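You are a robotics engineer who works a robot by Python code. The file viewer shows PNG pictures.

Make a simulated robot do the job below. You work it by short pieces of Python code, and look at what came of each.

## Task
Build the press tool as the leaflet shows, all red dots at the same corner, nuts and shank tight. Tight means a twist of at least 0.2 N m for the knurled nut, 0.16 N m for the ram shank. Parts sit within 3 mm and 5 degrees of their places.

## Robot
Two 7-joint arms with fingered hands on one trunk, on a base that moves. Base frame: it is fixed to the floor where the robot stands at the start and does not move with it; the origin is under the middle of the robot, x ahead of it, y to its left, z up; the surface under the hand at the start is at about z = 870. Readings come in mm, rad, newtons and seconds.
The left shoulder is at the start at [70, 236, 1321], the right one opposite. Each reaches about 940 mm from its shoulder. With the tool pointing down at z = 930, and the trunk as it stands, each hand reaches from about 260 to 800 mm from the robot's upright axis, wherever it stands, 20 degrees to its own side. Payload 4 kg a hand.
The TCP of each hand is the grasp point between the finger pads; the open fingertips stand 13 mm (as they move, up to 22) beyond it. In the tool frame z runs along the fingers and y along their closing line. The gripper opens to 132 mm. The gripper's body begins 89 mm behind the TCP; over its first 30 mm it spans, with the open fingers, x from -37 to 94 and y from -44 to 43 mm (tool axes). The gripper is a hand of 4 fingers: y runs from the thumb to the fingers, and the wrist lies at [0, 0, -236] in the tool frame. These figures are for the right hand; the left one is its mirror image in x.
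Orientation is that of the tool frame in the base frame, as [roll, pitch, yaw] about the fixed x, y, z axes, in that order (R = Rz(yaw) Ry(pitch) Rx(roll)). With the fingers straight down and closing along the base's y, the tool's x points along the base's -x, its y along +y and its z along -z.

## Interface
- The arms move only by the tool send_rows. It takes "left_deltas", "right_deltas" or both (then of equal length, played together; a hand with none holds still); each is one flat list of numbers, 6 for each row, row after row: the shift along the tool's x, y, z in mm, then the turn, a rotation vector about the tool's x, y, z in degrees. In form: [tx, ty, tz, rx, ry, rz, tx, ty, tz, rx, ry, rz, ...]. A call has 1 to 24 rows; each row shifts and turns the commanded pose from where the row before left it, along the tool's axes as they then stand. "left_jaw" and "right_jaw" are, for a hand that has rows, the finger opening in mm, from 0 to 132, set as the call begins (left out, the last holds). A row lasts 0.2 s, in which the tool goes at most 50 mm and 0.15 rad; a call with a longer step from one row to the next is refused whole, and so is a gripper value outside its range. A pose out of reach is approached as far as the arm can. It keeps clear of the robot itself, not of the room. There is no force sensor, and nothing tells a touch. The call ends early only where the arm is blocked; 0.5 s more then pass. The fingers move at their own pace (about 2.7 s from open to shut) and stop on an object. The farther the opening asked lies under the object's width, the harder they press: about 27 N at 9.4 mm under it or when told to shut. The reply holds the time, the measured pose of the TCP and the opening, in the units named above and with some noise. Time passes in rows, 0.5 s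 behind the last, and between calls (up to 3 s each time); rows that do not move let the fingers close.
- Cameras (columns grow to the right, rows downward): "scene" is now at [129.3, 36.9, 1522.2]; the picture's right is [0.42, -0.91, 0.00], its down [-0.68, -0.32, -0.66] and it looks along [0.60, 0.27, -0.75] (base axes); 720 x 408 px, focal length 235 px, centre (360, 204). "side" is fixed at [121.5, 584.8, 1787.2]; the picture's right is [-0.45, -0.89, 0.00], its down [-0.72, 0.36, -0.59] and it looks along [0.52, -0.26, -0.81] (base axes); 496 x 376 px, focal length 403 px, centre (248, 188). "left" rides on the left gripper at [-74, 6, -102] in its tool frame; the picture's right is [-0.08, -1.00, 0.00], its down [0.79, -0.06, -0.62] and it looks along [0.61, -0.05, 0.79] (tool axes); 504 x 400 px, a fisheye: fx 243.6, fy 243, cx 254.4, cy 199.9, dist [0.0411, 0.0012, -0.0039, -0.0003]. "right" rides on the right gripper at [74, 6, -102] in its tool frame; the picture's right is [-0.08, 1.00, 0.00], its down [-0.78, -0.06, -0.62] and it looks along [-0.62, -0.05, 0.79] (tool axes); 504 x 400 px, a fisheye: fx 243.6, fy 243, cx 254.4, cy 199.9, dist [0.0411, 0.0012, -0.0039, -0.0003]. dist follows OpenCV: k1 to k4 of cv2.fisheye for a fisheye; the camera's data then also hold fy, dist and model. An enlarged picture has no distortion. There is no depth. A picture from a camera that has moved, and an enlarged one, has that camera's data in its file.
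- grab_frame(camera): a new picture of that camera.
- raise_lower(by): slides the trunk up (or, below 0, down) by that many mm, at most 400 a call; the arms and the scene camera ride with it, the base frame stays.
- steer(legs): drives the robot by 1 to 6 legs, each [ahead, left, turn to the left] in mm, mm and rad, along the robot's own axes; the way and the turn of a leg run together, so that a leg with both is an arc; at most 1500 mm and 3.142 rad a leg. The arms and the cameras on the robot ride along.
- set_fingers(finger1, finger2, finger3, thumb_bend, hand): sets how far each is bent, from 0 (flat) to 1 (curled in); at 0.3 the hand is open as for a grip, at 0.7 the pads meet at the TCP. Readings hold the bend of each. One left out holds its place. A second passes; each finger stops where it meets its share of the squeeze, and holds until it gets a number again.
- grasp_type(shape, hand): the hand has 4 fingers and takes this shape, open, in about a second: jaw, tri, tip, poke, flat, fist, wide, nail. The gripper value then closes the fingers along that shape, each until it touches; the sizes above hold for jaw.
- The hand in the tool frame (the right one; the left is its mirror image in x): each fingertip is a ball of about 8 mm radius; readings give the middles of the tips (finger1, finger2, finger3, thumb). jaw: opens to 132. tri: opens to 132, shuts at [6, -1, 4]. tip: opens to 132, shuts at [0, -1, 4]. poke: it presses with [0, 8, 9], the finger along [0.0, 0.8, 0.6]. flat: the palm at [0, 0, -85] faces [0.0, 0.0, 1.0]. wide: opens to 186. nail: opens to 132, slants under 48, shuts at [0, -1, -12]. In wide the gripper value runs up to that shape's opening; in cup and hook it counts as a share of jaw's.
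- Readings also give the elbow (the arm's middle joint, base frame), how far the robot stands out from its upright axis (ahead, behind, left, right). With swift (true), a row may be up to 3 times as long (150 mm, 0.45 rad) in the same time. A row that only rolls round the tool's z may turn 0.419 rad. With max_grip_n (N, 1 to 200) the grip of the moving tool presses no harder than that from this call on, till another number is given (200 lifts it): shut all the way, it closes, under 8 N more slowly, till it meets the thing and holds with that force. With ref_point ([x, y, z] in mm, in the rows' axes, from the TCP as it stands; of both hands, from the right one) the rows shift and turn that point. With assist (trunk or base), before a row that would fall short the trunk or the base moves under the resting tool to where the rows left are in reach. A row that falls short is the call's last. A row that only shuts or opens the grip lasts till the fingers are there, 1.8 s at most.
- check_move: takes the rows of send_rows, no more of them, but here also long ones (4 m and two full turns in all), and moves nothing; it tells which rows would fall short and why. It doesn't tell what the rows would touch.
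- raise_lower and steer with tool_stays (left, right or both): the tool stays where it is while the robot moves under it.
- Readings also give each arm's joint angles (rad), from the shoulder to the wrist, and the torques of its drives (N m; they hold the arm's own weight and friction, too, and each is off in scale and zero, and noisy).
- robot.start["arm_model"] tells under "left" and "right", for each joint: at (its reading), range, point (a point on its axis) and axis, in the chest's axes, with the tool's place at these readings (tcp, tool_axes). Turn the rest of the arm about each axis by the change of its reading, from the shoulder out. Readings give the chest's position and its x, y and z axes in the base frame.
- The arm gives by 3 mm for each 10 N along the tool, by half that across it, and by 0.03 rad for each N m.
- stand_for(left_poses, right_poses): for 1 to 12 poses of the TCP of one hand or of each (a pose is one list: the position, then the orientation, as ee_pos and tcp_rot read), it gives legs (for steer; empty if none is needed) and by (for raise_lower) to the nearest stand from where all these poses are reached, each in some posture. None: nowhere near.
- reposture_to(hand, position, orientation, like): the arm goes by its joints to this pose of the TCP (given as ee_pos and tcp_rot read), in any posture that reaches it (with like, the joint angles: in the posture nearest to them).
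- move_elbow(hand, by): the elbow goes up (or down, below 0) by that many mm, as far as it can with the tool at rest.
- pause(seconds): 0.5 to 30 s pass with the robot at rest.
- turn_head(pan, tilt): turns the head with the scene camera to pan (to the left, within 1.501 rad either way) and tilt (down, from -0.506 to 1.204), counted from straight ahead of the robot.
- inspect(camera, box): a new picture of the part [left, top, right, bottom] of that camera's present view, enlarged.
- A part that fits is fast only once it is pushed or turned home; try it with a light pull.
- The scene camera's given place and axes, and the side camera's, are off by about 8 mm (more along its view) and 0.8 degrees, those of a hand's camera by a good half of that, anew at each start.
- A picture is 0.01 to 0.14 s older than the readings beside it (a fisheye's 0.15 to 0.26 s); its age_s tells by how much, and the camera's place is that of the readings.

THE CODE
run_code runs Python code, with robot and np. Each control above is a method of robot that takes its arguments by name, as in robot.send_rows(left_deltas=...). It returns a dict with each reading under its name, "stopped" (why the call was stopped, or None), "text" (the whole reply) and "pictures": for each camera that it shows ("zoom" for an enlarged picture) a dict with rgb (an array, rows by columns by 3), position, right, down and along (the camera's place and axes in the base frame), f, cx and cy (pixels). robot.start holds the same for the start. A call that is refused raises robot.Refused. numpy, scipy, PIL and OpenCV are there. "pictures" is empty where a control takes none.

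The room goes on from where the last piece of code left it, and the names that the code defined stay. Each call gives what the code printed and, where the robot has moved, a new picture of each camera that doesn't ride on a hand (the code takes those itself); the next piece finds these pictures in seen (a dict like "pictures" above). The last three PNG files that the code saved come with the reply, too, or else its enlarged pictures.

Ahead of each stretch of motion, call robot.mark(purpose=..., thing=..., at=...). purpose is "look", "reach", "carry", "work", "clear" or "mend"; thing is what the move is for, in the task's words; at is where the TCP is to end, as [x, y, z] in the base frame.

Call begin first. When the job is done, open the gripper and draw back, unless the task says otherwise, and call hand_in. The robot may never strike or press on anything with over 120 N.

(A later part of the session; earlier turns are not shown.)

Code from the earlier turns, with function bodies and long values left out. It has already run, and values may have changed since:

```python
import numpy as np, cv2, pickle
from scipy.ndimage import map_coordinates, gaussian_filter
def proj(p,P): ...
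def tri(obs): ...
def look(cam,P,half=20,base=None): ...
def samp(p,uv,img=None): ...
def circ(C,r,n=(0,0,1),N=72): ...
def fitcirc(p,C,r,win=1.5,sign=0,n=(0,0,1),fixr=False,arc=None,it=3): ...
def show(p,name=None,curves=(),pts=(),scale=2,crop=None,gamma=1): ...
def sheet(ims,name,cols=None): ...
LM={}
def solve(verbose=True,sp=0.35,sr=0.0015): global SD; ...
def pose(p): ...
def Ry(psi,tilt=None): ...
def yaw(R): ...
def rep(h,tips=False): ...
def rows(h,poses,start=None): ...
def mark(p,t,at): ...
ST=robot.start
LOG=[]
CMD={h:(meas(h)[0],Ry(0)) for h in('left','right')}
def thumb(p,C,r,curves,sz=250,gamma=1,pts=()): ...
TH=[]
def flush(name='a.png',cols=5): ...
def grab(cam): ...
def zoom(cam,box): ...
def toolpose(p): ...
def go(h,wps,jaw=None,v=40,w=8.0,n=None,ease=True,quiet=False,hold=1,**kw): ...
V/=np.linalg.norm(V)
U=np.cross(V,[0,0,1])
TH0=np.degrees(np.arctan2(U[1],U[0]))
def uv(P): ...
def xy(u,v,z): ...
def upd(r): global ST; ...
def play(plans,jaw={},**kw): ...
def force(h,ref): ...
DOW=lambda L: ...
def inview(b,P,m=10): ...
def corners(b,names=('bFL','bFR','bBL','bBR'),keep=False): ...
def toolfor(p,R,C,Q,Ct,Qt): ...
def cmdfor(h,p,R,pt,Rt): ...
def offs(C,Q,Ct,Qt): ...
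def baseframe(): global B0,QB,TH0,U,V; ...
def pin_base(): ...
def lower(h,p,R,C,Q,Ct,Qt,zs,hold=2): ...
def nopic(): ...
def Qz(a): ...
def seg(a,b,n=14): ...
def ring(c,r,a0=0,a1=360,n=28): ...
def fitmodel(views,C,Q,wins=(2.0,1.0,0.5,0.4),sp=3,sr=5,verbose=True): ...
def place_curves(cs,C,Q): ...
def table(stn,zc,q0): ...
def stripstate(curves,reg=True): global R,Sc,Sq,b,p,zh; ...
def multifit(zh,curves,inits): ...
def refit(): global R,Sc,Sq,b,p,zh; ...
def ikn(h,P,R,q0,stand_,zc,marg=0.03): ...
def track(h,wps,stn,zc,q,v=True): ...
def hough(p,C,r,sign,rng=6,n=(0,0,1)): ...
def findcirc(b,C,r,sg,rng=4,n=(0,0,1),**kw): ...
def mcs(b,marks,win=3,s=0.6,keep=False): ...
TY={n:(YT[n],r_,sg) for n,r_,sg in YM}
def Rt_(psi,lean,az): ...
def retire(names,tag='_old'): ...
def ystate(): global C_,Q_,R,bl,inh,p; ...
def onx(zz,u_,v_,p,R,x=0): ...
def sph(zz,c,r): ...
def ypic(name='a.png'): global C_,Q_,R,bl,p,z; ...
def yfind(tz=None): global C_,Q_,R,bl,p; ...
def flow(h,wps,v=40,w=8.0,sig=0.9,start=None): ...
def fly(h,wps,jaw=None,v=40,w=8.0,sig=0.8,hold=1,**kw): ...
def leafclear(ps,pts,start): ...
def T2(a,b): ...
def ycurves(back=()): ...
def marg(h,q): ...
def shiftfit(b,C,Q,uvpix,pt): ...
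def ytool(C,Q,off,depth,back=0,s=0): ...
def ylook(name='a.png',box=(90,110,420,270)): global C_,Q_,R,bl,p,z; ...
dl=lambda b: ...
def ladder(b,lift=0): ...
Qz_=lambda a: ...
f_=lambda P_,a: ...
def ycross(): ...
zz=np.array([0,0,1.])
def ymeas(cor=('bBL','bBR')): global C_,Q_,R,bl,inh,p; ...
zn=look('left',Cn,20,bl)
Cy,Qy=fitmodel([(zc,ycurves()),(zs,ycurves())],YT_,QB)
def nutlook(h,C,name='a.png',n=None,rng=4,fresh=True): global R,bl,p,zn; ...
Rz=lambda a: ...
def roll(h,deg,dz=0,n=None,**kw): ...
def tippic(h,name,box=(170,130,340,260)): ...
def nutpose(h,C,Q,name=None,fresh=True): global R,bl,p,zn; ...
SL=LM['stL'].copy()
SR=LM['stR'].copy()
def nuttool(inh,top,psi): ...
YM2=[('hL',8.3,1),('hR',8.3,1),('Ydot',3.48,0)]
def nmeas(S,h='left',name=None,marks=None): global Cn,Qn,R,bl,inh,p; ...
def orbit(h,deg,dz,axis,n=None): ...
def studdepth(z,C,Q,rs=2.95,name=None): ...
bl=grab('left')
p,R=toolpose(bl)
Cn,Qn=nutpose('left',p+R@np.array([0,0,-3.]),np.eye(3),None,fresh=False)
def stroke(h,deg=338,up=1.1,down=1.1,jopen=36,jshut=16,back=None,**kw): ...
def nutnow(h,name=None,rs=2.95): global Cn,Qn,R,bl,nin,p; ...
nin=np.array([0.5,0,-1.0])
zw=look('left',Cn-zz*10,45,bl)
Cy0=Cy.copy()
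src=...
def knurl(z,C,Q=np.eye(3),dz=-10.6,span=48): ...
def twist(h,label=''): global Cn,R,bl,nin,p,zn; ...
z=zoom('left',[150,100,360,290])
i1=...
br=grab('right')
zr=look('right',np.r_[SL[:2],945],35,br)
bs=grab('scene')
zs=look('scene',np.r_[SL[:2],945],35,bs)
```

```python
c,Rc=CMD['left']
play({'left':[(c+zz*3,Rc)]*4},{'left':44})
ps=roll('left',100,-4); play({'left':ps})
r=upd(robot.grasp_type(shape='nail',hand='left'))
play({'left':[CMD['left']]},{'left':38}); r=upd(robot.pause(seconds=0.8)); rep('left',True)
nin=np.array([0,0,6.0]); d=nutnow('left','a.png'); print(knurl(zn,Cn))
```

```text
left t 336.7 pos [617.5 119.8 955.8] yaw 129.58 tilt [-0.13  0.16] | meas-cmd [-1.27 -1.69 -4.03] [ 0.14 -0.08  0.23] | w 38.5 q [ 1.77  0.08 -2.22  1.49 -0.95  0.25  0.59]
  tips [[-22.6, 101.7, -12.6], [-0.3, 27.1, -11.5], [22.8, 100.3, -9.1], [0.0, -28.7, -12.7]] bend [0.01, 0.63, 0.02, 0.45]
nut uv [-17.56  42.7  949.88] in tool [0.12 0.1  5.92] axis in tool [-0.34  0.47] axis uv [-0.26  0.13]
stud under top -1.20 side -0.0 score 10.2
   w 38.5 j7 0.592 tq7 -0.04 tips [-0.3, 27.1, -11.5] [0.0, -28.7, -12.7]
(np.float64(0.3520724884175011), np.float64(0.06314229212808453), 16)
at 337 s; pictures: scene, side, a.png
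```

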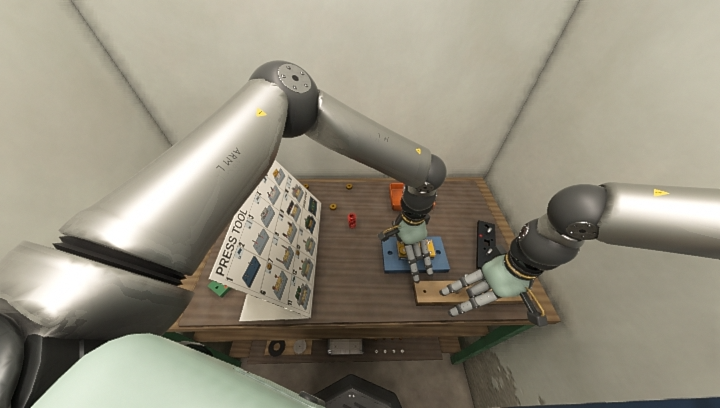

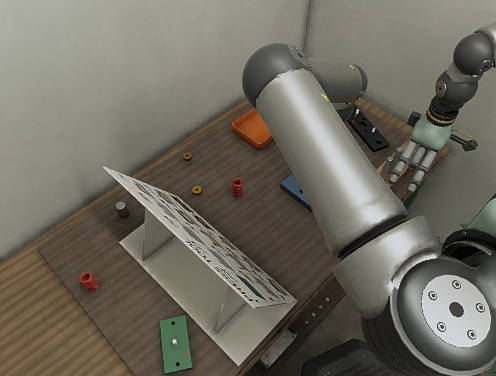

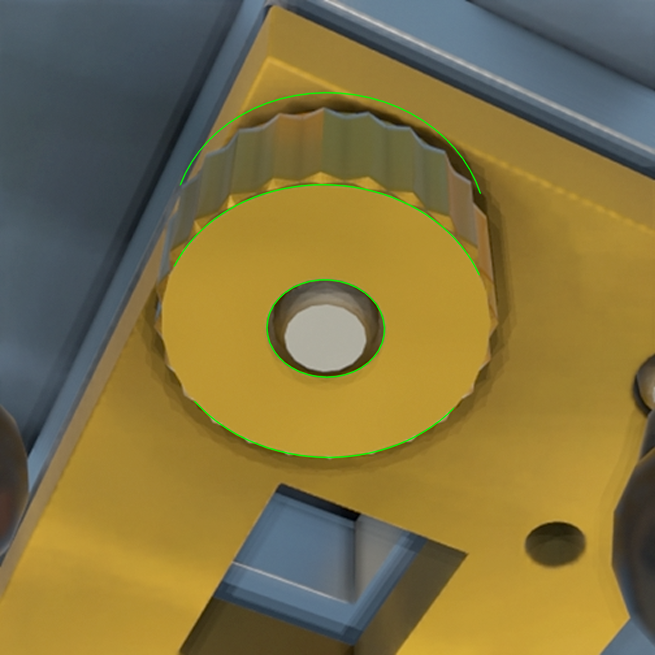

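```python
src='''
def knurl(z,C,Q=np.eye(3),dz=-10.4,span=40):
    o=pose(z)[0]; a0=np.arctan2(o[1]-C[1],o[0]-C[0]); t=a0+np.radians(np.arange(-span,span,0.5)); rr=np.linspace(11.5,13.9,49)
    P=C+np.array([0,0,dz])+np.stack([np.cos(t),np.sin(t),0*t],1)[:,None,:]*rr[None,:,None]
    I=samp(z,proj(z,P.reshape(-1,3)).reshape(len(t),-1,2),gaussian_filter(z['rgb'].astype(np.float32),(.8,.8,0))).sum(-1)
    g=-np.gradient(I,axis=1); w=np.clip(g-0.6*g.max(1,keepdims=True),0,None)+1e-9; e=(w*rr).sum(1)/w.sum(1)
    e=np.clip(e-np.polyval(np.polyfit(t-a0,e,2),t-a0),-.6,.6); k=np.array([abs((e*np.exp(-1j*n*t)).mean()) for n in range(16,34)]); c=(e*np.exp(-24j*t)).mean()
    return (np.degrees(-np.angle(c))/24)%15,2*abs(c),16+int(k.argmax())
'''
exec(src); open('lib14.py','a').write(src); print(knurl(zn,Cn))
c,Rc=CMD['left']; t=c+R@np.array([0.1,0.8,0]); t[2]=c[2]-(nin[2]+17.6)
go('left',[(t,Rc,7)],hold=2); nin=np.array([0,-0.8,-17.6]); TH.clear(); twist('left','open'); ref=LOG[-1]
play({'left':[CMD['left']]*9},{'left':0},max_grip_n=14); twist('left','shut')
for k in range(3):
    play({'left':roll('left',10)}); twist('left','+%d'%(10*k+10)); print('    ',force('left',ref))
flush('a.png',5); rep('left',True)
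```

```text
(np.float64(14.841556584177013), np.float64(0.16853375040681975), 25)
left t 338.2 pos [617.2 120.  932.9] yaw 129.58 tilt [-0.13  0.16] | meas-cmd [-1.02 -0.9  -3.41] [ 0.14 -0.08  0.23] | w 38.5 q [ 1.72  0.07 -2.24  1.46 -0.93  0.22  0.58]
open yaw 129.5 (cmd 129.3) tq7 0.01 knurl 14.9 (0.13,24) nut in tool [  0.3  -0.  -17.6] tips y 27.1 -28.7 x -0.3 0.0 outer 101.7 100.3
shut yaw 129.5 (cmd 129.3) tq7 0.00 knurl 15.0 (0.13,24) nut in tool [  0.5  -1.1 -17.6] tips y 15.5 -19.3 x -0.9 0.5 outer 79.1 84.2
+10 yaw 120.0 (cmd 119.3) tq7 -0.19 knurl 9.3 (0.14,24) nut in tool [  0.9  -1.  -17.6] tips y 15.5 -19.3 x -0.9 0.5 outer 79.1 84.2
     [ 3.92  0.51 -2.18]
+20 yaw 110.2 (cmd 109.3) tq7 -0.13 knurl 13.4 (0.14,24) nut in tool [ -0.3  -0.5 -17.6] tips y 16.1 -19.9 x 0.6 0.3 outer 79.1 84.2
     [-0.08  1.95 -1.84]
+30 yaw 99.6 (cmd 99.3) tq7 -0.08 knurl 8.2 (0.14,24) nut in tool [ -2.7  -0.7 -17.6] tips y 15.4 -19.1 x 0.9 -0.2 outer 79.1 84.2
     [ 2.07  5.37 -2.33]
left t 343.2 pos [617.7 115.4 933.2] yaw 99.67 tilt [-0.14 -0.18] | meas-cmd [-0.52 -5.5  -3.11] [ 0.13 -0.41  0.32] | w 16.1 q [ 1.71  0.07 -2.22  1.45 -0.94  0.21  0.05]
  tips [[-22.8, 79.1, 3.5], [0.9, 15.4, -11.4], [22.8, 84.2, 1.9], [-0.2, -19.1, -13.3]] bend [0.25, 0.71, 0.18, 0.53]
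at 343 s; pictures: scene, side, a.png
```

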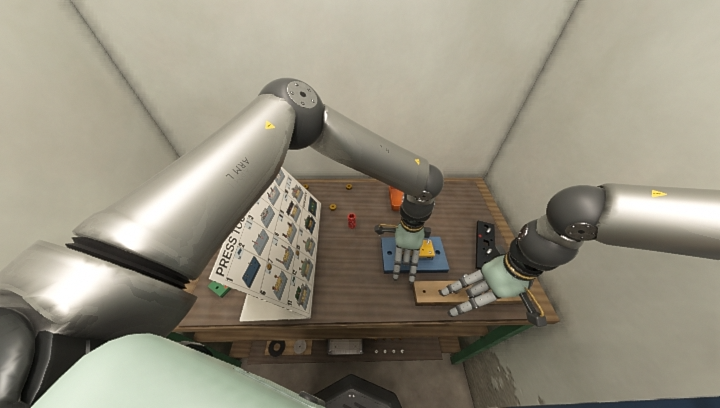

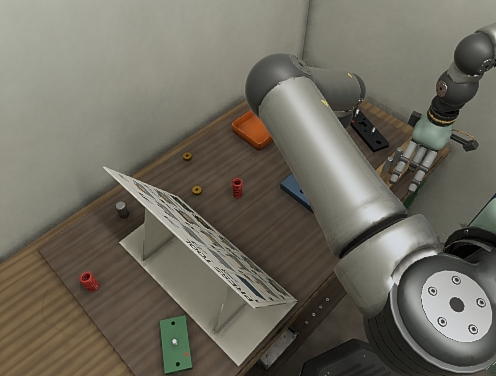

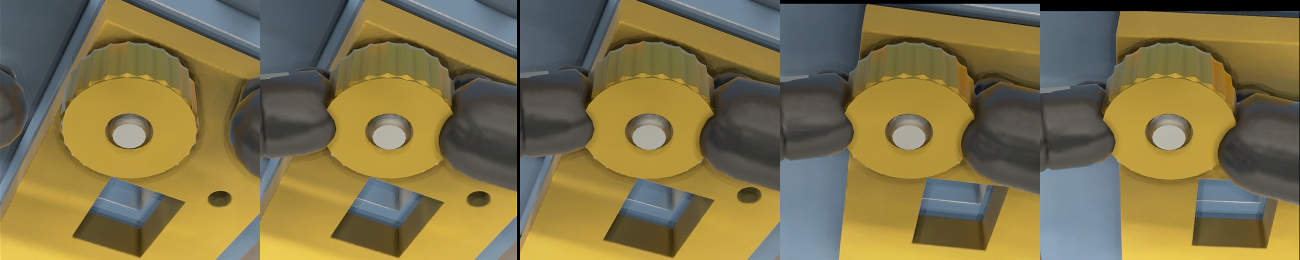

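```python
play({'left':[CMD['left']]*3},{'left':32},max_grip_n=200); TH.clear(); nin=np.array([0,-0.8,-17.6]); twist('left','open'); ref=LOG[-1]
play({'left':[CMD['left']]*7},{'left':0}); twist('left','shut'); print('    ',force('left',ref))
for k in range(2):
    ps=roll('left',7); play({'left':ps+ps[-1:]*2}); twist('left','+%d'%(7*k+7)); print('    ',force('left',ref))
flush('a.png',5); rep('left',True)
```

```text
open yaw 99.6 (cmd 99.3) tq7 -0.03 knurl 0.1 (0.13,24) nut in tool [  0.8   0.1 -17.6] tips y 23.9 -26.0 x 0.3 0.5 outer 102.1 101.5
shut yaw 99.4 (cmd 99.3) tq7 0.10 knurl 0.2 (0.13,24) nut in tool [  0.8  -0.5 -17.6] tips y 16.7 -18.7 x -0.8 0.5 outer 75.9 83.1
     [2.8  1.23 2.  ]
+7 yaw 92.7 (cmd 92.3) tq7 0.08 knurl 14.7 (0.13,24) nut in tool [  1.5  -0.5 -17.6] tips y 16.7 -18.1 x -0.8 0.1 outer 75.9 82.3
     [0.98 0.72 2.27]
+14 yaw 85.7 (cmd 85.3) tq7 -0.11 knurl 14.5 (0.12,24) nut in tool [  2.1  -0.5 -17.6] tips y 15.1 -17.6 x -1.3 0.6 outer 75.9 82.3
     [ 2.45 -0.14  1.41]
left t 349.1 pos [617.7 120.1 929.7] yaw 85.69 tilt [-0.34  0.12] | meas-cmd [-0.52 -0.8  -6.61] [-0.06 -0.12  0.34] | w 17.1 q [ 1.71  0.07 -2.22  1.46 -0.94  0.21 -0.2 ]
  tips [[-22.8, 75.9, 3.5], [-1.3, 15.1, -12.7], [23.5, 82.3, 2.0], [0.6, -17.6, -13.7]] bend [0.27, 0.72, 0.22, 0.54]
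at 349 s; pictures: scene, side, a.png
```

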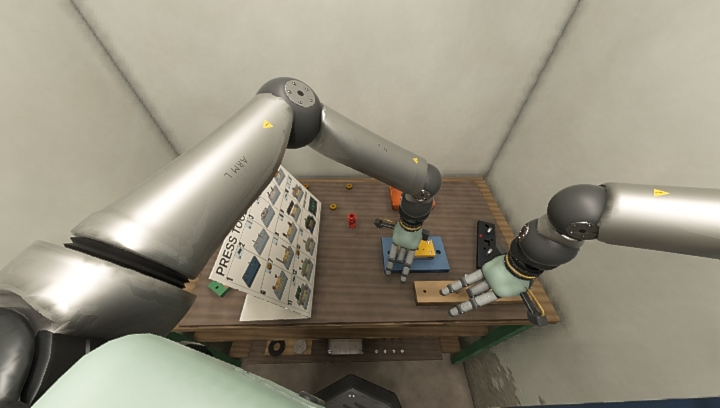

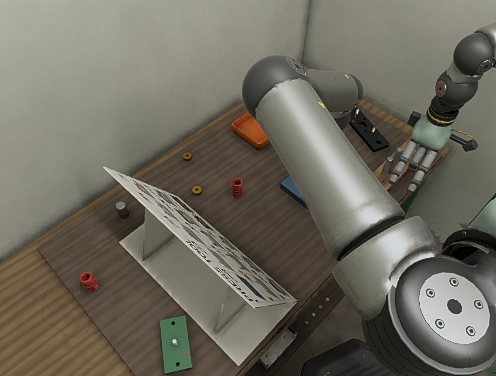

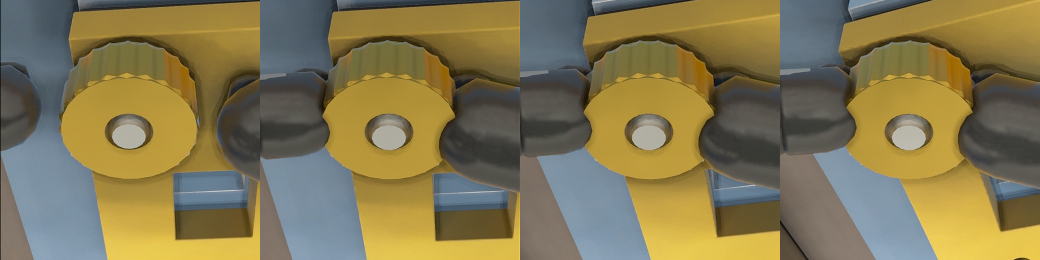

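```python
TH.clear()
play({'left':roll('left',11)}); print(ST['left_joint torques'][6]); twist('left','+25'); print('    ',force('left',ref))
r=upd(robot.pause(seconds=0.5)); twist('left','rest'); print('    ',force('left',ref))
flush('a.png',5); rep('left',True)
```

```text
-0.33
+25 yaw 75.0 (cmd 74.3) tq7 -0.33 knurl 0.2 (0.13,24) nut in tool [  0.8  -0.3 -17.6] tips y 15.9 -17.6 x -0.2 0.6 outer 75.9 82.3
     [ 3.19 -0.92  1.17]
rest yaw 75.0 (cmd 74.3) tq7 -0.26 knurl 0.2 (0.13,24) nut in tool [  0.7  -0.2 -17.6] tips y 15.9 -17.6 x -0.2 0.6 outer 75.9 82.3
     [ 2.71 -0.03  2.82]
left t 350.5 pos [617.8 119.8 931.1] yaw 74.86 tilt [-0.13  0.19] | meas-cmd [-0.42 -1.1  -5.21] [ 0.15 -0.05  0.51] | w 17.0 q [ 1.7   0.08 -2.2   1.45 -0.96  0.2  -0.39]
  tips [[-22.8, 75.9, 3.5], [-0.2, 15.9, -11.7], [23.5, 82.3, 2.0], [0.6, -17.6, -13.7]] bend [0.27, 0.72, 0.22, 0.53]
at 350 s; pictures: scene, side, a.png
```

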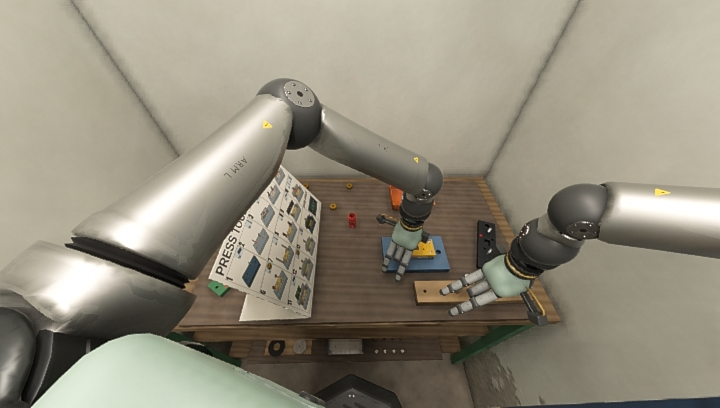

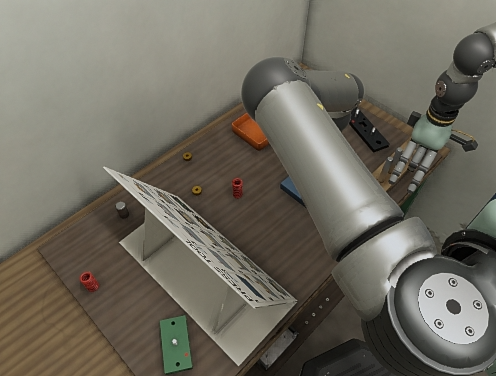

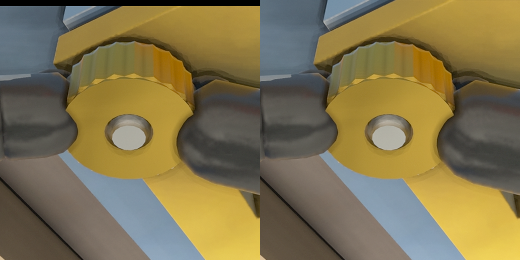

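```python
src='''
def glide(h,wps,turn,v=40,sig=0.7,t0=0.0,t1=1.0,start=None):
    "a rounded path with an exact roll about the tool's z on the way (turn: change of yaw, anticlockwise from above)"
    c,Rc=start or CMD[h]
    for k in range(30):
        ps=flow(h,[(w[0],None,(w[1] if len(w)>1 else v)*0.93**k) for w in [x if isinstance(x,tuple) else (x,) for x in wps]],v,8,sig,start=(c,Rc))
        N=len(ps); f=np.clip((np.arange(1,N+1)/N-t0)/(t1-t0),0,1)
        if abs(turn)*np.diff(np.r_[0,f]).max()<23.9: break
    return [(q,Rc@Rz(-turn*a)) for (q,_),a in zip(ps,f)]
'''
exec(src); open('lib14.py','a').write(src)
d=nutnow('left')
N2=xy(209.3,273.6,898.0)
mark('clear','knurled nut',CMD['left'][0]+zz*45)
c,Rc=CMD['left']; off=c-np.r_[SL[:2],932.0]; print(off)
play({'left':[(c,Rc)]*2+[(c+zz*6,Rc),(c+zz*22,Rc)]},{'left':38})
mark('reach','knurled nut',N2-zz*18.5)
psi=yaw(Rc)-TH0
ps=glide('left',[(c+zz*62+10*U+10*V,30),xy(150,215,1000),(N2+zz*40+off,30),(N2+zz*10+off,15)],275-psi,t1=0.85); print(len(ps))
print(leafclear(ps,[np.array(t) for t in ((-23,103,-12),(23,103,-12),(0,-30,-12),(-95,0,-85),(0,-55,-50))],CMD['left']))
print(np.round([min(np.linalg.norm((uv(q+Q@np.array(t))-[126,200,944])) for t in ((-23,103,-12),(23,103,-12),(0,-30,-12),(0,30,-12))) for q,Q in ps]))
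t=robot.check_move(left_deltas=rows('left',ps))['text']; print(t); nopic()
```

```text
nut uv [-16.96  42.65 949.42] in tool [  0.01  -0.17 -18.32] axis in tool [-0.55  0.71] axis uv [-0.01  0.88]
stud under top -1.55 side -0.0 score 8.6
   w 17.0 j7 -0.394 tq7 -0.26 tips [-0.2, 15.9, -11.7] [0.6, -17.6, -13.7]
[0.33 0.79 4.31]
15
[215, 227, 226, 215, 202, 172, 144, 121, 102, 84, 67, 57, 54, 49, 48]
[201. 190. 169. 133. 100.  77.  69.  74.  76.  82.  89.  93.  90.  92.  92.]
every row is in reach
left fingertips at the last pose, as now bent (base frame): [[863.0, 430.0, 921.0], [785.0, 421.0, 920.0], [845.0, 472.0, 921.0], [734.0, 399.0, 921.0]]
at 353 s; pictures: scene, side, n.png
```

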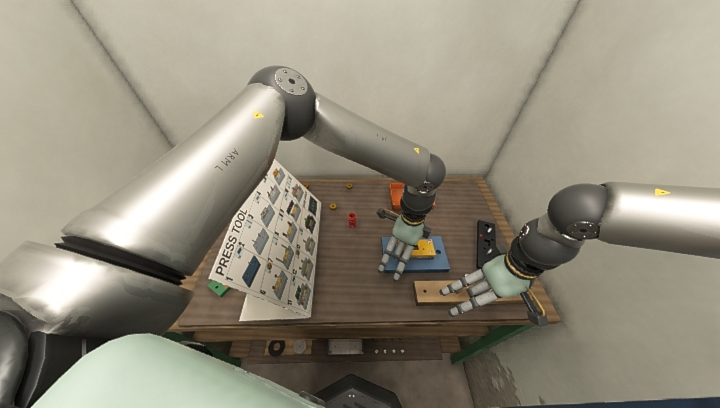

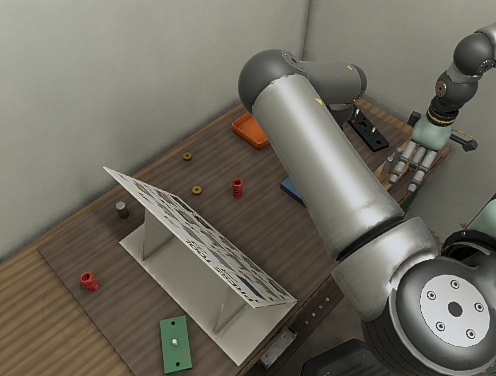

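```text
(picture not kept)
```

```python
play({'left':ps+[ps[-1]]*2}); rep('left',True)
bl=grab('left'); p,R=toolpose(bl); Cn=nutlook('left',N2,None,rng=6); Cn,Qn=nutpose('left',Cn,np.eye(3),None,fresh=False)
show(bl,'a.png',scale=1.6,gamma=0.8)
```

```text
Traceback (most recent call last):
  File "code184", line 1, in <module>
    play({'left':ps+[ps[-1]]*2}); rep('left',True)
    ~~~~^^^^^^^^^^^^^^^^^^^^^^^^
Refused: row 1 steps farther than a row can; nothing moved
at 353 s; pictures: scene, side
```

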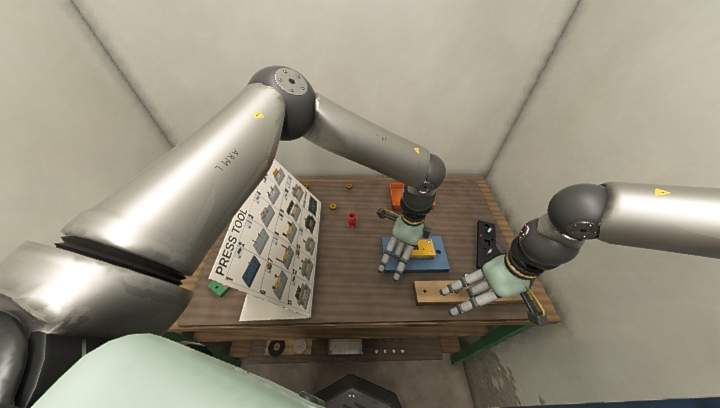

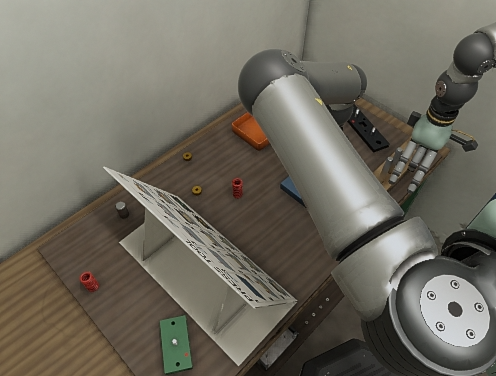

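```python
play({'left':ps+[ps[-1]]*2},swift=True); rep('left',True)
bl=grab('left'); p,R=toolpose(bl); Cn=nutlook('left',N2,None,rng=6); Cn,Qn=nutpose('left',Cn,np.eye(3),None,fresh=False)
show(bl,'a.png',scale=1.6,gamma=0.8)
```

```text
left t 356.3 pos [760.  410.2 909.7] yaw -66.78 tilt [-0.37  0.13] | meas-cmd [-1.7  -0.18 -2.61] [-0.09 -0.11  0.12] | w 38.3 q [ 1.38  0.41 -1.77  0.64 -1.26  0.12  2.29]
  tips [[-22.7, 102.2, -11.9], [-0.3, 27.2, -10.7], [23.4, 102.1, -11.9], [0.3, -28.8, -11.8]] bend [0.02, 0.62, 0.01, 0.46]
bore r 4.46 (1.00) face r 12.45 (0.91) uv [208.29 273.84 899.78] in tool [-0.7   0.09  9.93] face-bore [ 0.03  0.01 -0.  ]
nut uv [208.32 273.97 899.55] in tool [-0.57  0.13 10.16] axis in tool [-0.38 -0.36] axis uv [-0.08  0.05]
at 356 s; pictures: scene, side, a.png
```

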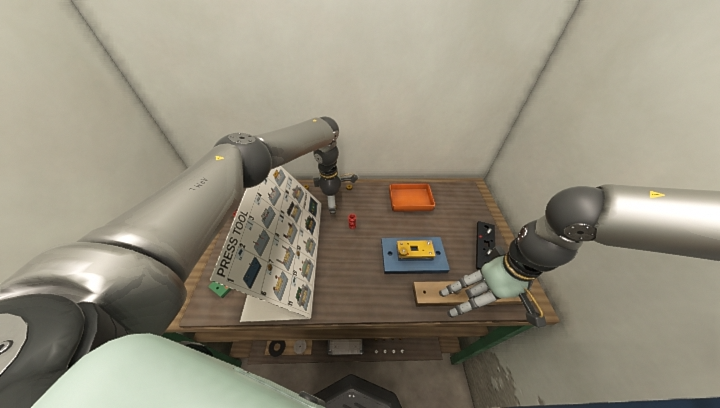

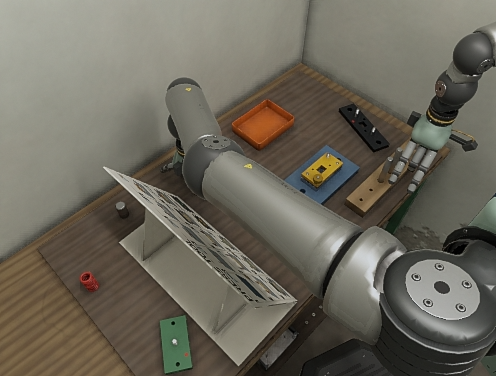

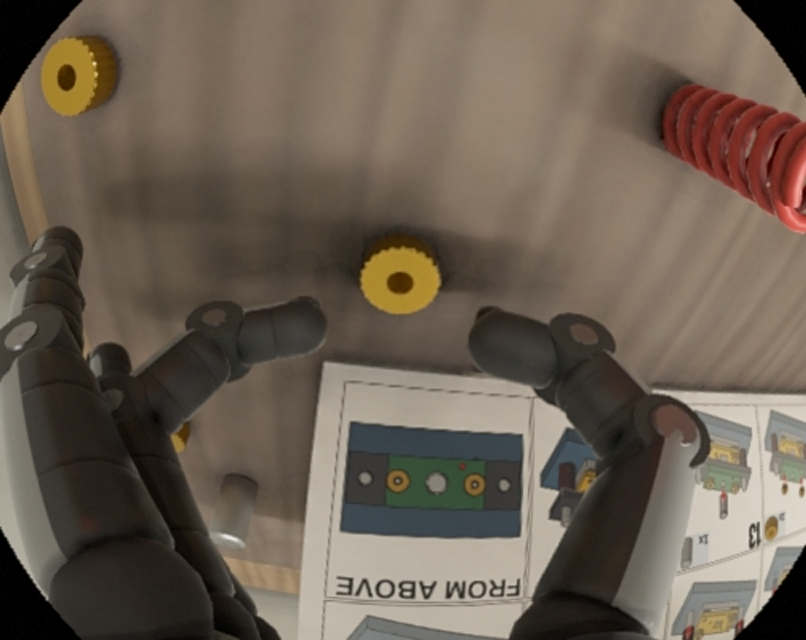

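```python
def todown(h,Cn,want,v=8,hold=2):
    c,Rc=CMD[h]; Rt=Ry(yaw(R)); pc,Rn=cmdfor(h,p,R,Cn-Rt@np.array(want,float),Rt)
    go(h,[(np.r_[pc[:2],c[2]-0.35*(c[2]-pc[2])],Rn,v),(pc,Rn,v)],hold=hold)
ref=LOG[-1]; todown('left',Cn,(0.1,-1.2,-19.4)); print(force('left',ref))
bl=grab('left'); p,R=toolpose(bl); Cn=nutlook('left',p+R@np.array([0,-1.2,-19.4]),None); Cn,Qn=nutpose('left',Cn,np.eye(3),None,fresh=False); sheet([tippic('left',None,(170,130,340,300))],'a.png')
```

```text
left t 358.0 pos [760.9 409.  879.1] yaw -66.78 tilt [ 0.16 -0.09] | meas-cmd [-2.27 -1.2  -3.65] [-0.07 -0.25  0.12] | w 38.3 q [ 1.35  0.36 -1.85  0.56 -1.2   0.17  2.29]
[ 0.55  0.62 -1.26]
bore r 4.38 (1.00) face r 12.23 (0.96) uv [207.81 274.1  898.42] in tool [  1.    -0.7  -19.32] face-bore [0.01 0.   0.  ]
nut uv [207.81 274.06 898.49] in tool [  0.96  -0.71 -19.39] axis in tool [0.15 0.34] axis uv [0.14 0.11]
at 358 s; pictures: scene, side, a.png
```

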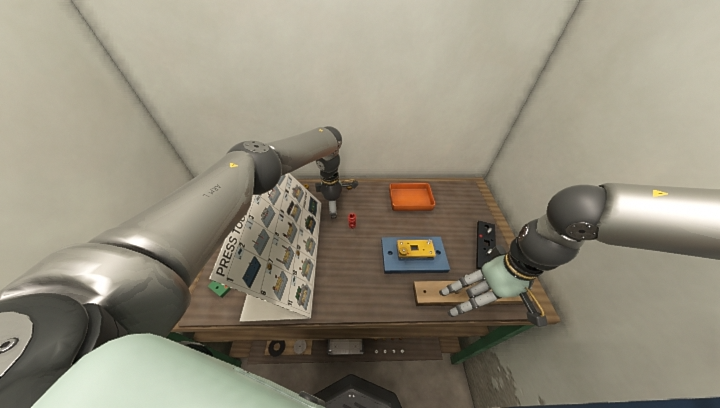

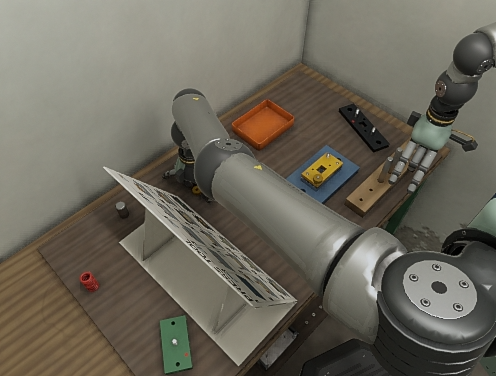

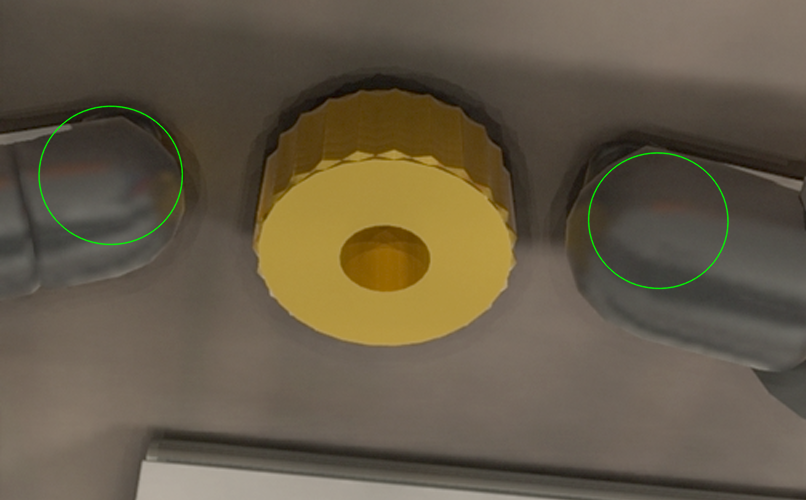

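```python
c,Rc=CMD['left']; t=c+Rc[:,0]*0.5
play({'left':[(t,Rc)]*9},{'left':0},max_grip_n=5); rep('left',True)
mark('carry','knurled nut',xy(17,-43,935))
play({'left':[(t+zz*k,Rc) for k in (5,12,19,22,22,22)]}); rep('left',True)
bl=grab('left'); p,R=toolpose(bl); Cn=nutlook('left',p+R@np.array([0,-2,-19.4]),None,rng=5); Cn,Qn=nutpose('left',Cn,np.eye(3),None,fresh=False); inh=(R.T@(Cn-p),R.T@Qn); sheet([tippic('left',None,(170,130,340,300))],'a.png')
```

```text
left t 360.2 pos [763.9 411.2 880.3] yaw -66.73 tilt [ 0.56 -0.86] | meas-cmd [ 0.93  0.54 -2.46] [ 0.32 -1.01  0.17] | w 17.7 q [ 1.35  0.36 -1.84  0.58 -1.19  0.16  2.3 ]
  tips [[-22.7, 96.4, -6.9], [-0.5, 14.9, -11.1], [23.1, 96.9, -6.6], [0.4, -21.8, -13.1]] bend [0.07, 0.71, 0.07, 0.52]
left t 361.5 pos [760.8 411.5 899.8] yaw -66.67 tilt [ 0.32 -0.02] | meas-cmd [-2.17  0.84 -4.96] [ 0.09 -0.18  0.23] | w 17.7 q [ 1.38  0.39 -1.82  0.63 -1.24  0.14  2.31]
  tips [[-23.0, 89.0, -1.9], [-0.5, 14.9, -11.1], [23.3, 91.8, -2.2], [0.4, -21.8, -13.1]] bend [0.14, 0.71, 0.12, 0.52]
bore r 4.40 (1.00) face r 12.29 (0.90) uv [207.21 275.97 919.49] in tool [  0.63  -2.08 -19.69] face-bore [ 0.02 -0.01  0.  ]
nut uv [207.21 276.01 919.47] in tool [  0.67  -2.08 -19.67] axis in tool [0.22 0.33] axis uv [0.29 0.06]
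at 362 s; pictures: scene, side, a.png
```

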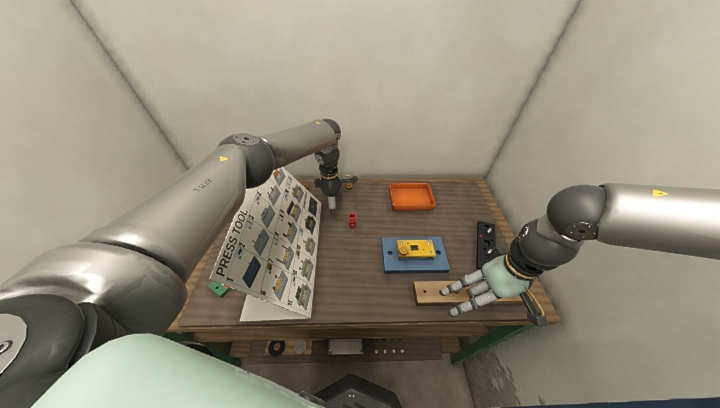

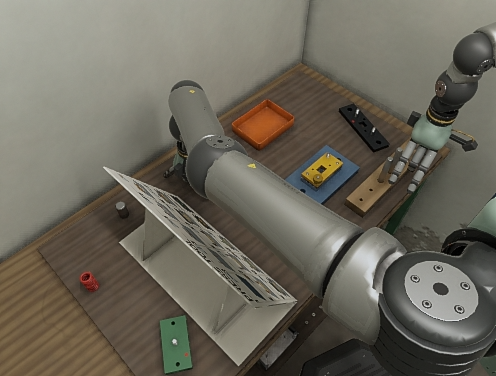

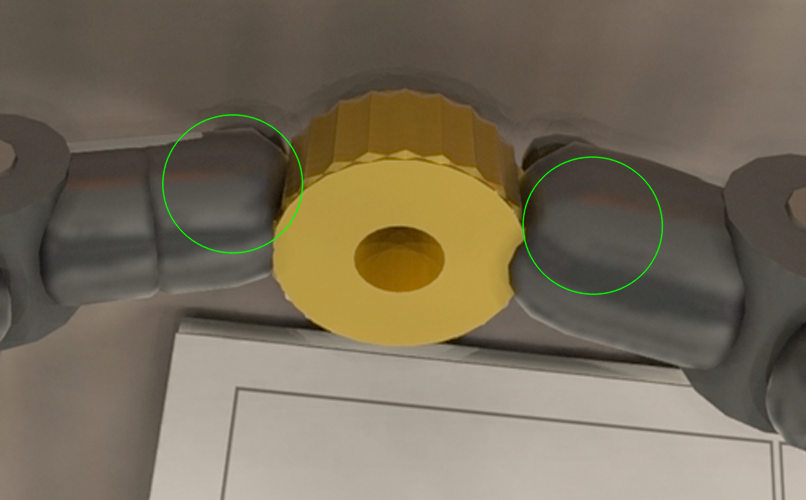

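```python
NH=13.3
pc,Rc=cmdfor('left',p,R,*nuttool(inh,SR+zz*(NH+4.5),268)); c=CMD['left'][0]
wps=[(c+zz*65-8*V,None,22),(xy(150,175,998),None,36),(pc+zz*35+10*V,Rc,38),(pc,Rc,12)]
ps=flow('left',wps,sig=0.7); print(len(ps)); t=robot.check_move(left_deltas=rows('left',ps[:24]))['text']; print(t)
if t.startswith('every'):
    play({'left':ps+ps[-1:]*3}); rep('left',True); print(ST["left joints allow a turn about the tool's z of"])
    nmeas(SR); show(bl,'a.png',scale=2,gamma=0.8,curves=[circ(LM[n],r) for n,r,_ in YM2])
    bc=grab('scene'); zc=look('scene',Cn,40,bc); show(zc,'b.png',scale=2,crop=(350,150,1100,650),curves=[circ(Cn,12.24,Qn[:,2]),circ(SR,2.95)])
```

```text
19
every row is in reach
left fingertips at the last pose, as now bent (base frame): [[774.0, 50.0, 953.0], [696.0, 51.0, 961.0], [764.0, 95.0, 954.0], [662.0, 41.0, 963.0]]
left t 366.8 pos [682.9  47.6 949.8] yaw -73.83 tilt [ 0.09 -0.31] | meas-cmd [ 1.48 -0.48 -4.76] [-0.28 -0.16  0.3 ] | w 17.7 q [ 1.5  -0.17 -1.9   0.79 -1.29  0.16  2.89]
  tips [[-23.0, 89.0, -1.9], [-0.5, 14.9, -11.1], [23.3, 91.8, -2.2], [0.4, -21.8, -13.1]] bend [0.14, 0.71, 0.12, 0.52]
[6.283, -0.175]
left ~hL(-1.0,3.0) hR(1.4,1.2) Ydot(2.5,1.0)
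left ~bFL(0.7,2.0) bBL(1.3,1.9) bFR(1.1,1.0) ~bBR(2.1,-0.7)
true [681.38  46.58 949.31] uv [ 20.5  -46.61 949.31] true-read [-1.52 -1.02 -0.49] rot [ 0.04 -0.09  0.06] cam [-69.06   3.12 -94.27]
nut uv [ 18.21 -46.02 968.88] in tool [  0.52  -2.16 -19.59] axis in tool [0.26 0.36] axis uv [-0.05  0.24]
bottom off stud top [ 1.2  -3.03  4.12]
at 367 s; pictures: scene, side, a.png, b.png
```

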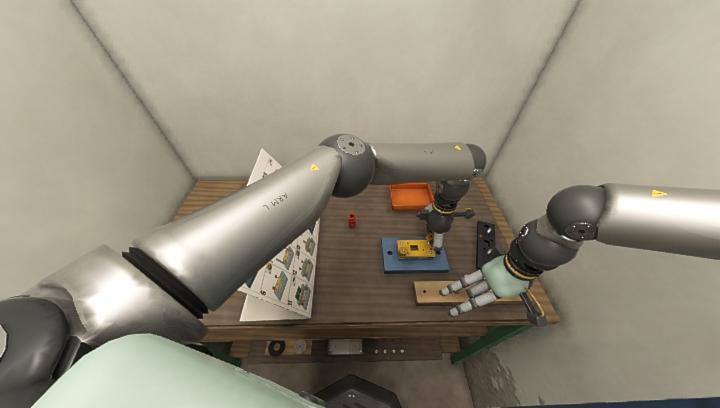

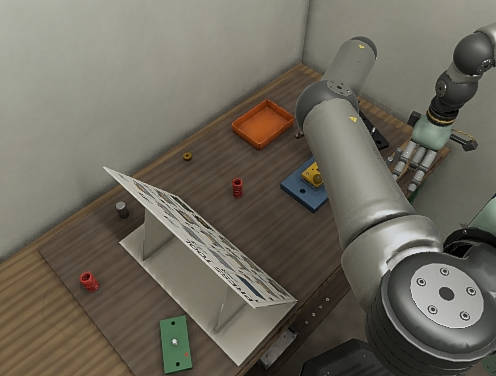

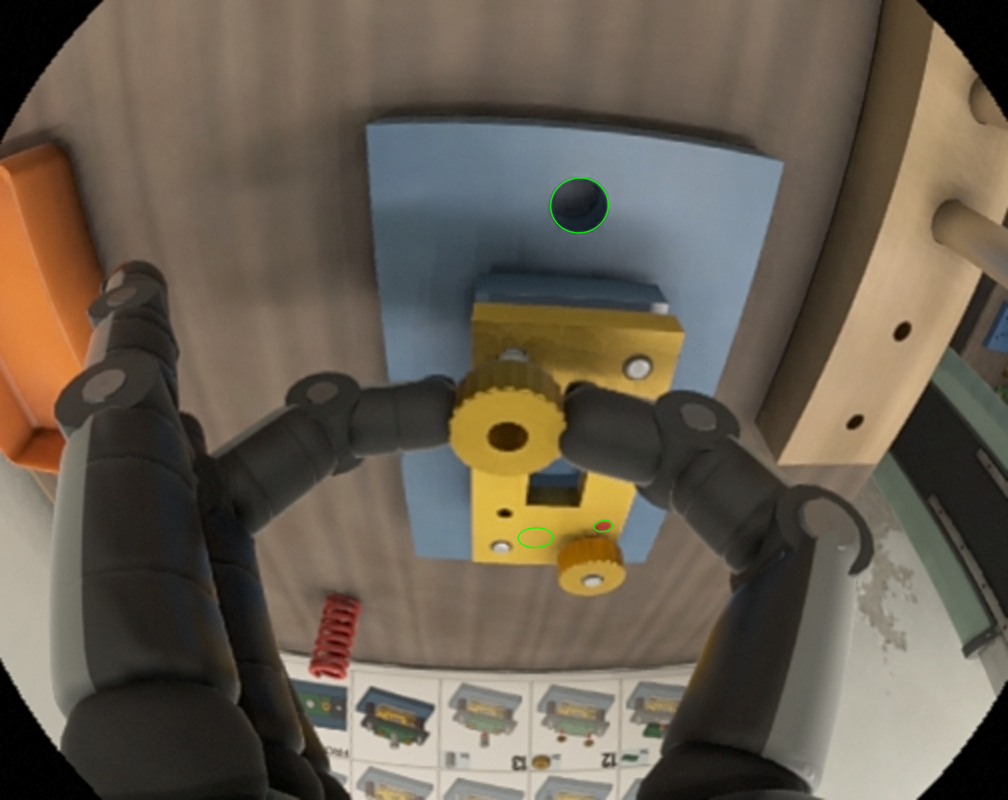

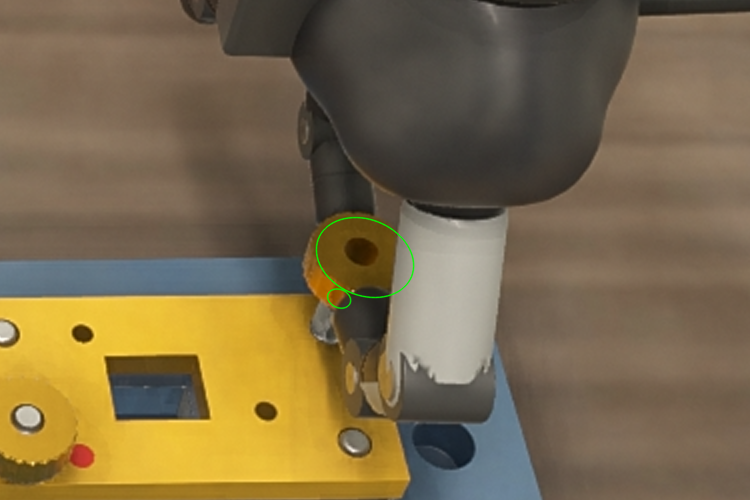

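```python
def ntri(S):
    global Cn
    bc=grab('scene'); mcs(bc,[('hL',8.3,1),('hR',8.3,1),('Ydot',3.48,0)]); corners(bc); solve(False)
    zc_,C2,r2,inl=findcirc(bc,Cn,4.3,1,3); C1=nutpose('left',Cn,Qn,None,fresh=False)[0]
    X,e=tri([(zc_,*proj(zc_,C2)[0]),(zn,*proj(zn,C1)[0])]); print('scene r %.2f inl %.2f'%(r2,inl),'tri',(X-NH*Qn[:,2]-S)@QB,e,'single',(C1-NH*Qn[:,2]-S)@QB); return X
X=ntri(SR); nopic()
```

```text
scene hL(0.1,0.3) ~hR(0.1,0.2) Ydot(0.4,0.4)
scene ~bFL(0.2,0.4) bFR(-0.2,0.0) ~bBL(0.1,0.3) ~bBR(1.8,-3.9)
nut uv [ 18.24 -46.   968.87] in tool [  0.53  -2.14 -19.57] axis in tool [0.26 0.39] axis uv [-0.02  0.24]
scene r 4.12 inl 0.71 tri [ 1.74 -2.68  4.29] [0.64, 0.64] single [ 1.22 -3.02  4.11]
at 367 s; pictures: n.png
```

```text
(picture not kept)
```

```python
c,Rc=CMD['left']; t=c-1.35*U+2.8*V
play({'left':[(t-zz*k,Rc) for k in (0.8,2.4,2.4,2.4,2.4)]}); nmeas(SR); X=ntri(SR); nopic()
```

```text
left ~hL(-2.7,3.0) hR(0.3,1.0) Ydot(-0.2,2.1)
left ~bFL(-0.9,2.2) bBL(0.1,2.3) bFR(-0.2,0.7) bBR(1.0,-0.4)
true [679.55  50.16 947.3 ] uv [ 19.87 -42.63 947.3 ] true-read [-0.55 -0.74 -1.  ] rot [0.08 0.   0.09] cam [-69.04   3.06 -94.22]
nut uv [ 17.54 -42.04 966.78] in tool [  0.54  -2.23 -19.49] axis in tool [0.26 0.39] axis uv [0.06 0.18]
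bottom off stud top [0.5  0.96 2.03]
scene hL(0.1,0.2) ~hR(0.1,0.2) Ydot(0.3,0.2)
scene ~bFL(0.1,0.3) bFR(-0.3,0.1) ~bBL(0.1,0.2) ~bBR(2.3,-4.4)
nut uv [ 17.55 -42.05 966.8 ] in tool [  0.53  -2.23 -19.51] axis in tool [0.27 0.4 ] axis uv [0.06 0.19]
scene r 4.15 inl 0.78 tri [0.59 0.58 2.51] [0.08, 0.08] single [0.51 0.95 2.05]
at 368 s; pictures: scene, side, n.png
```

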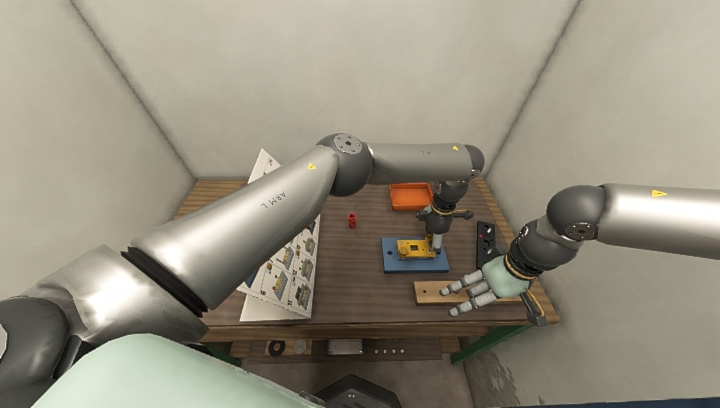

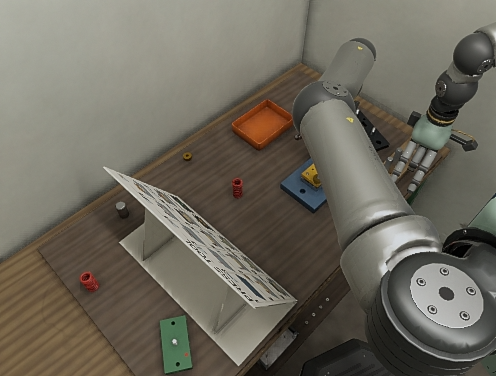

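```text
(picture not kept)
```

```python
c,Rc=CMD['left']; t=c-0.6*U-0.75*V; ref=LOG[-1]
play({'left':[(t-zz*k,Rc) for k in (0.7,2.5,4.5,7,9.5,11.5,12.5,12.5,12.5)]}); rep('left'); print(force('left',ref))
nmeas(SR,name='a.png'); d,cu=studdepth(zn,Cn,Qn)
```

```text
left t 369.8 pos [679.9  49.  936.7] yaw -73.89 tilt [ 0.18 -0.22] | meas-cmd [ 0.97 -0.42 -2.96] [-0.19 -0.08  0.25] | w 17.4 q [ 1.47 -0.16 -1.9   0.79 -1.27  0.14  2.89]
[ 0.02 -0.84 -1.33]
left ~hL(1.2,-1.0) hR(0.4,-0.0) Ydot(-0.3,1.6)
left ~bFL(-1.1,1.6) ~bBL(0.4,1.5) bFR(-0.4,-0.5) ~bBR(1.4,-1.4)
true [679.13  49.28 935.42] uv [ 19.2  -43.34 935.42] true-read [-0.77  0.28 -1.28] rot [-0.14 -0.09  0.15] cam [-68.99   2.99 -94.14]
nut uv [ 16.98 -42.49 954.91] in tool [  0.75  -2.14 -19.5 ] axis in tool [0.12 0.36] axis uv [0.05 0.16]
bottom off stud top [-0.05  0.51 -9.85]
stud under top 3.85 side -0.0 score 7.4
at 370 s; pictures: scene, side, a.png
```

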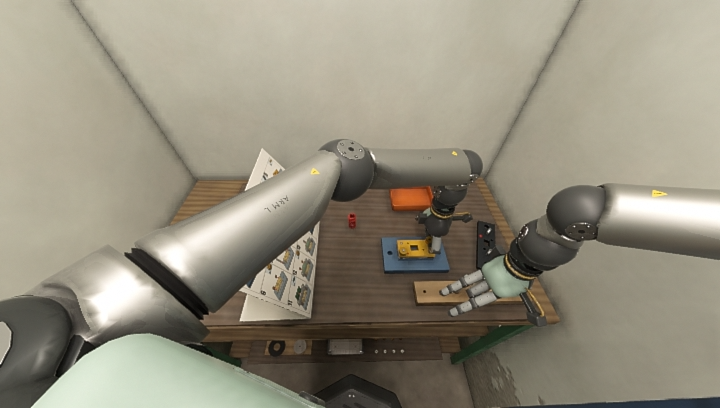

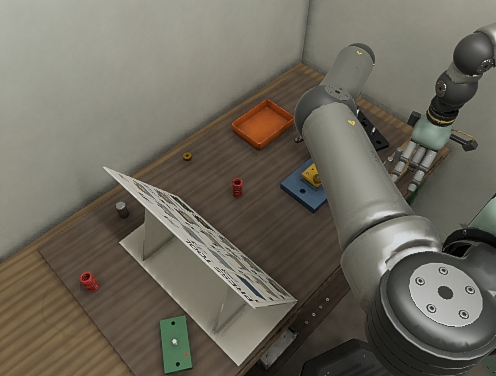

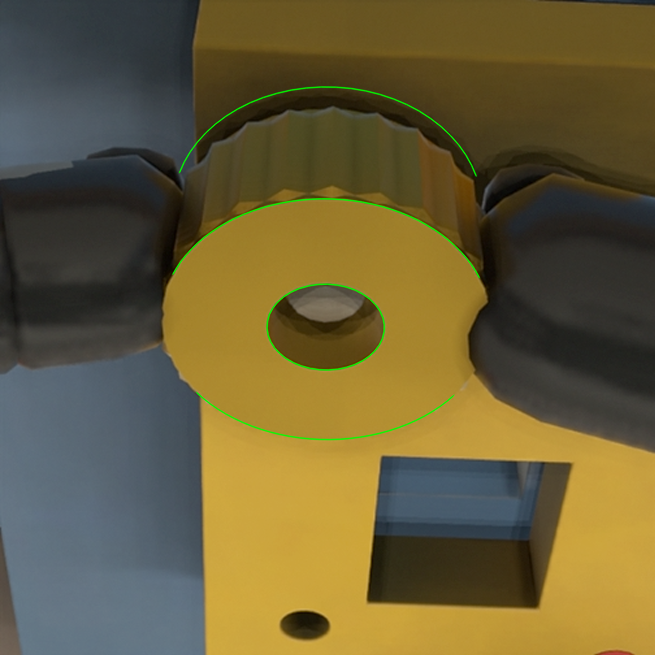

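```python
mark('work','knurled nut',xy(17,-43,931))
nin=R.T@(Cn-p)
ps=orbit('left',215,1.2,nin[:2],n=11); play({'left':ps+ps[-1:]*2},swift=True); rep('left',True); print(force('left',ref))
d=nutnow('left'); show(bl,'a.png',scale=1.6,gamma=0.8)
```

```text
left t 372.5 pos [675.2  51.  934.1] yaw 71.08 tilt [ 0.19 -0.16] | meas-cmd [ 0.3   0.02 -4.36] [-0.18 -0.02  0.22] | w 17.9 q [ 1.59 -0.18 -2.19  0.94 -1.06  0.37 -0.65]
  tips [[-23.0, 89.0, -1.9], [-0.5, 14.9, -11.1], [23.3, 91.8, -2.2], [0.0, -21.0, -12.1]] bend [0.14, 0.72, 0.12, 0.52]
[ 2.24 -0.78 -3.61]
nut uv [ 17.18 -43.54 953.89] in tool [  1.62  -2.81 -19.8 ] axis in tool [-0.55  0.08] axis uv [0.03 0.24]
stud under top 3.15 side -0.0 score 9.5
   w 17.9 j7 -0.648 tq7 0.04 tips [-0.5, 14.9, -11.1] [0.0, -21.0, -12.1]
at 373 s; pictures: scene, side, a.png
```

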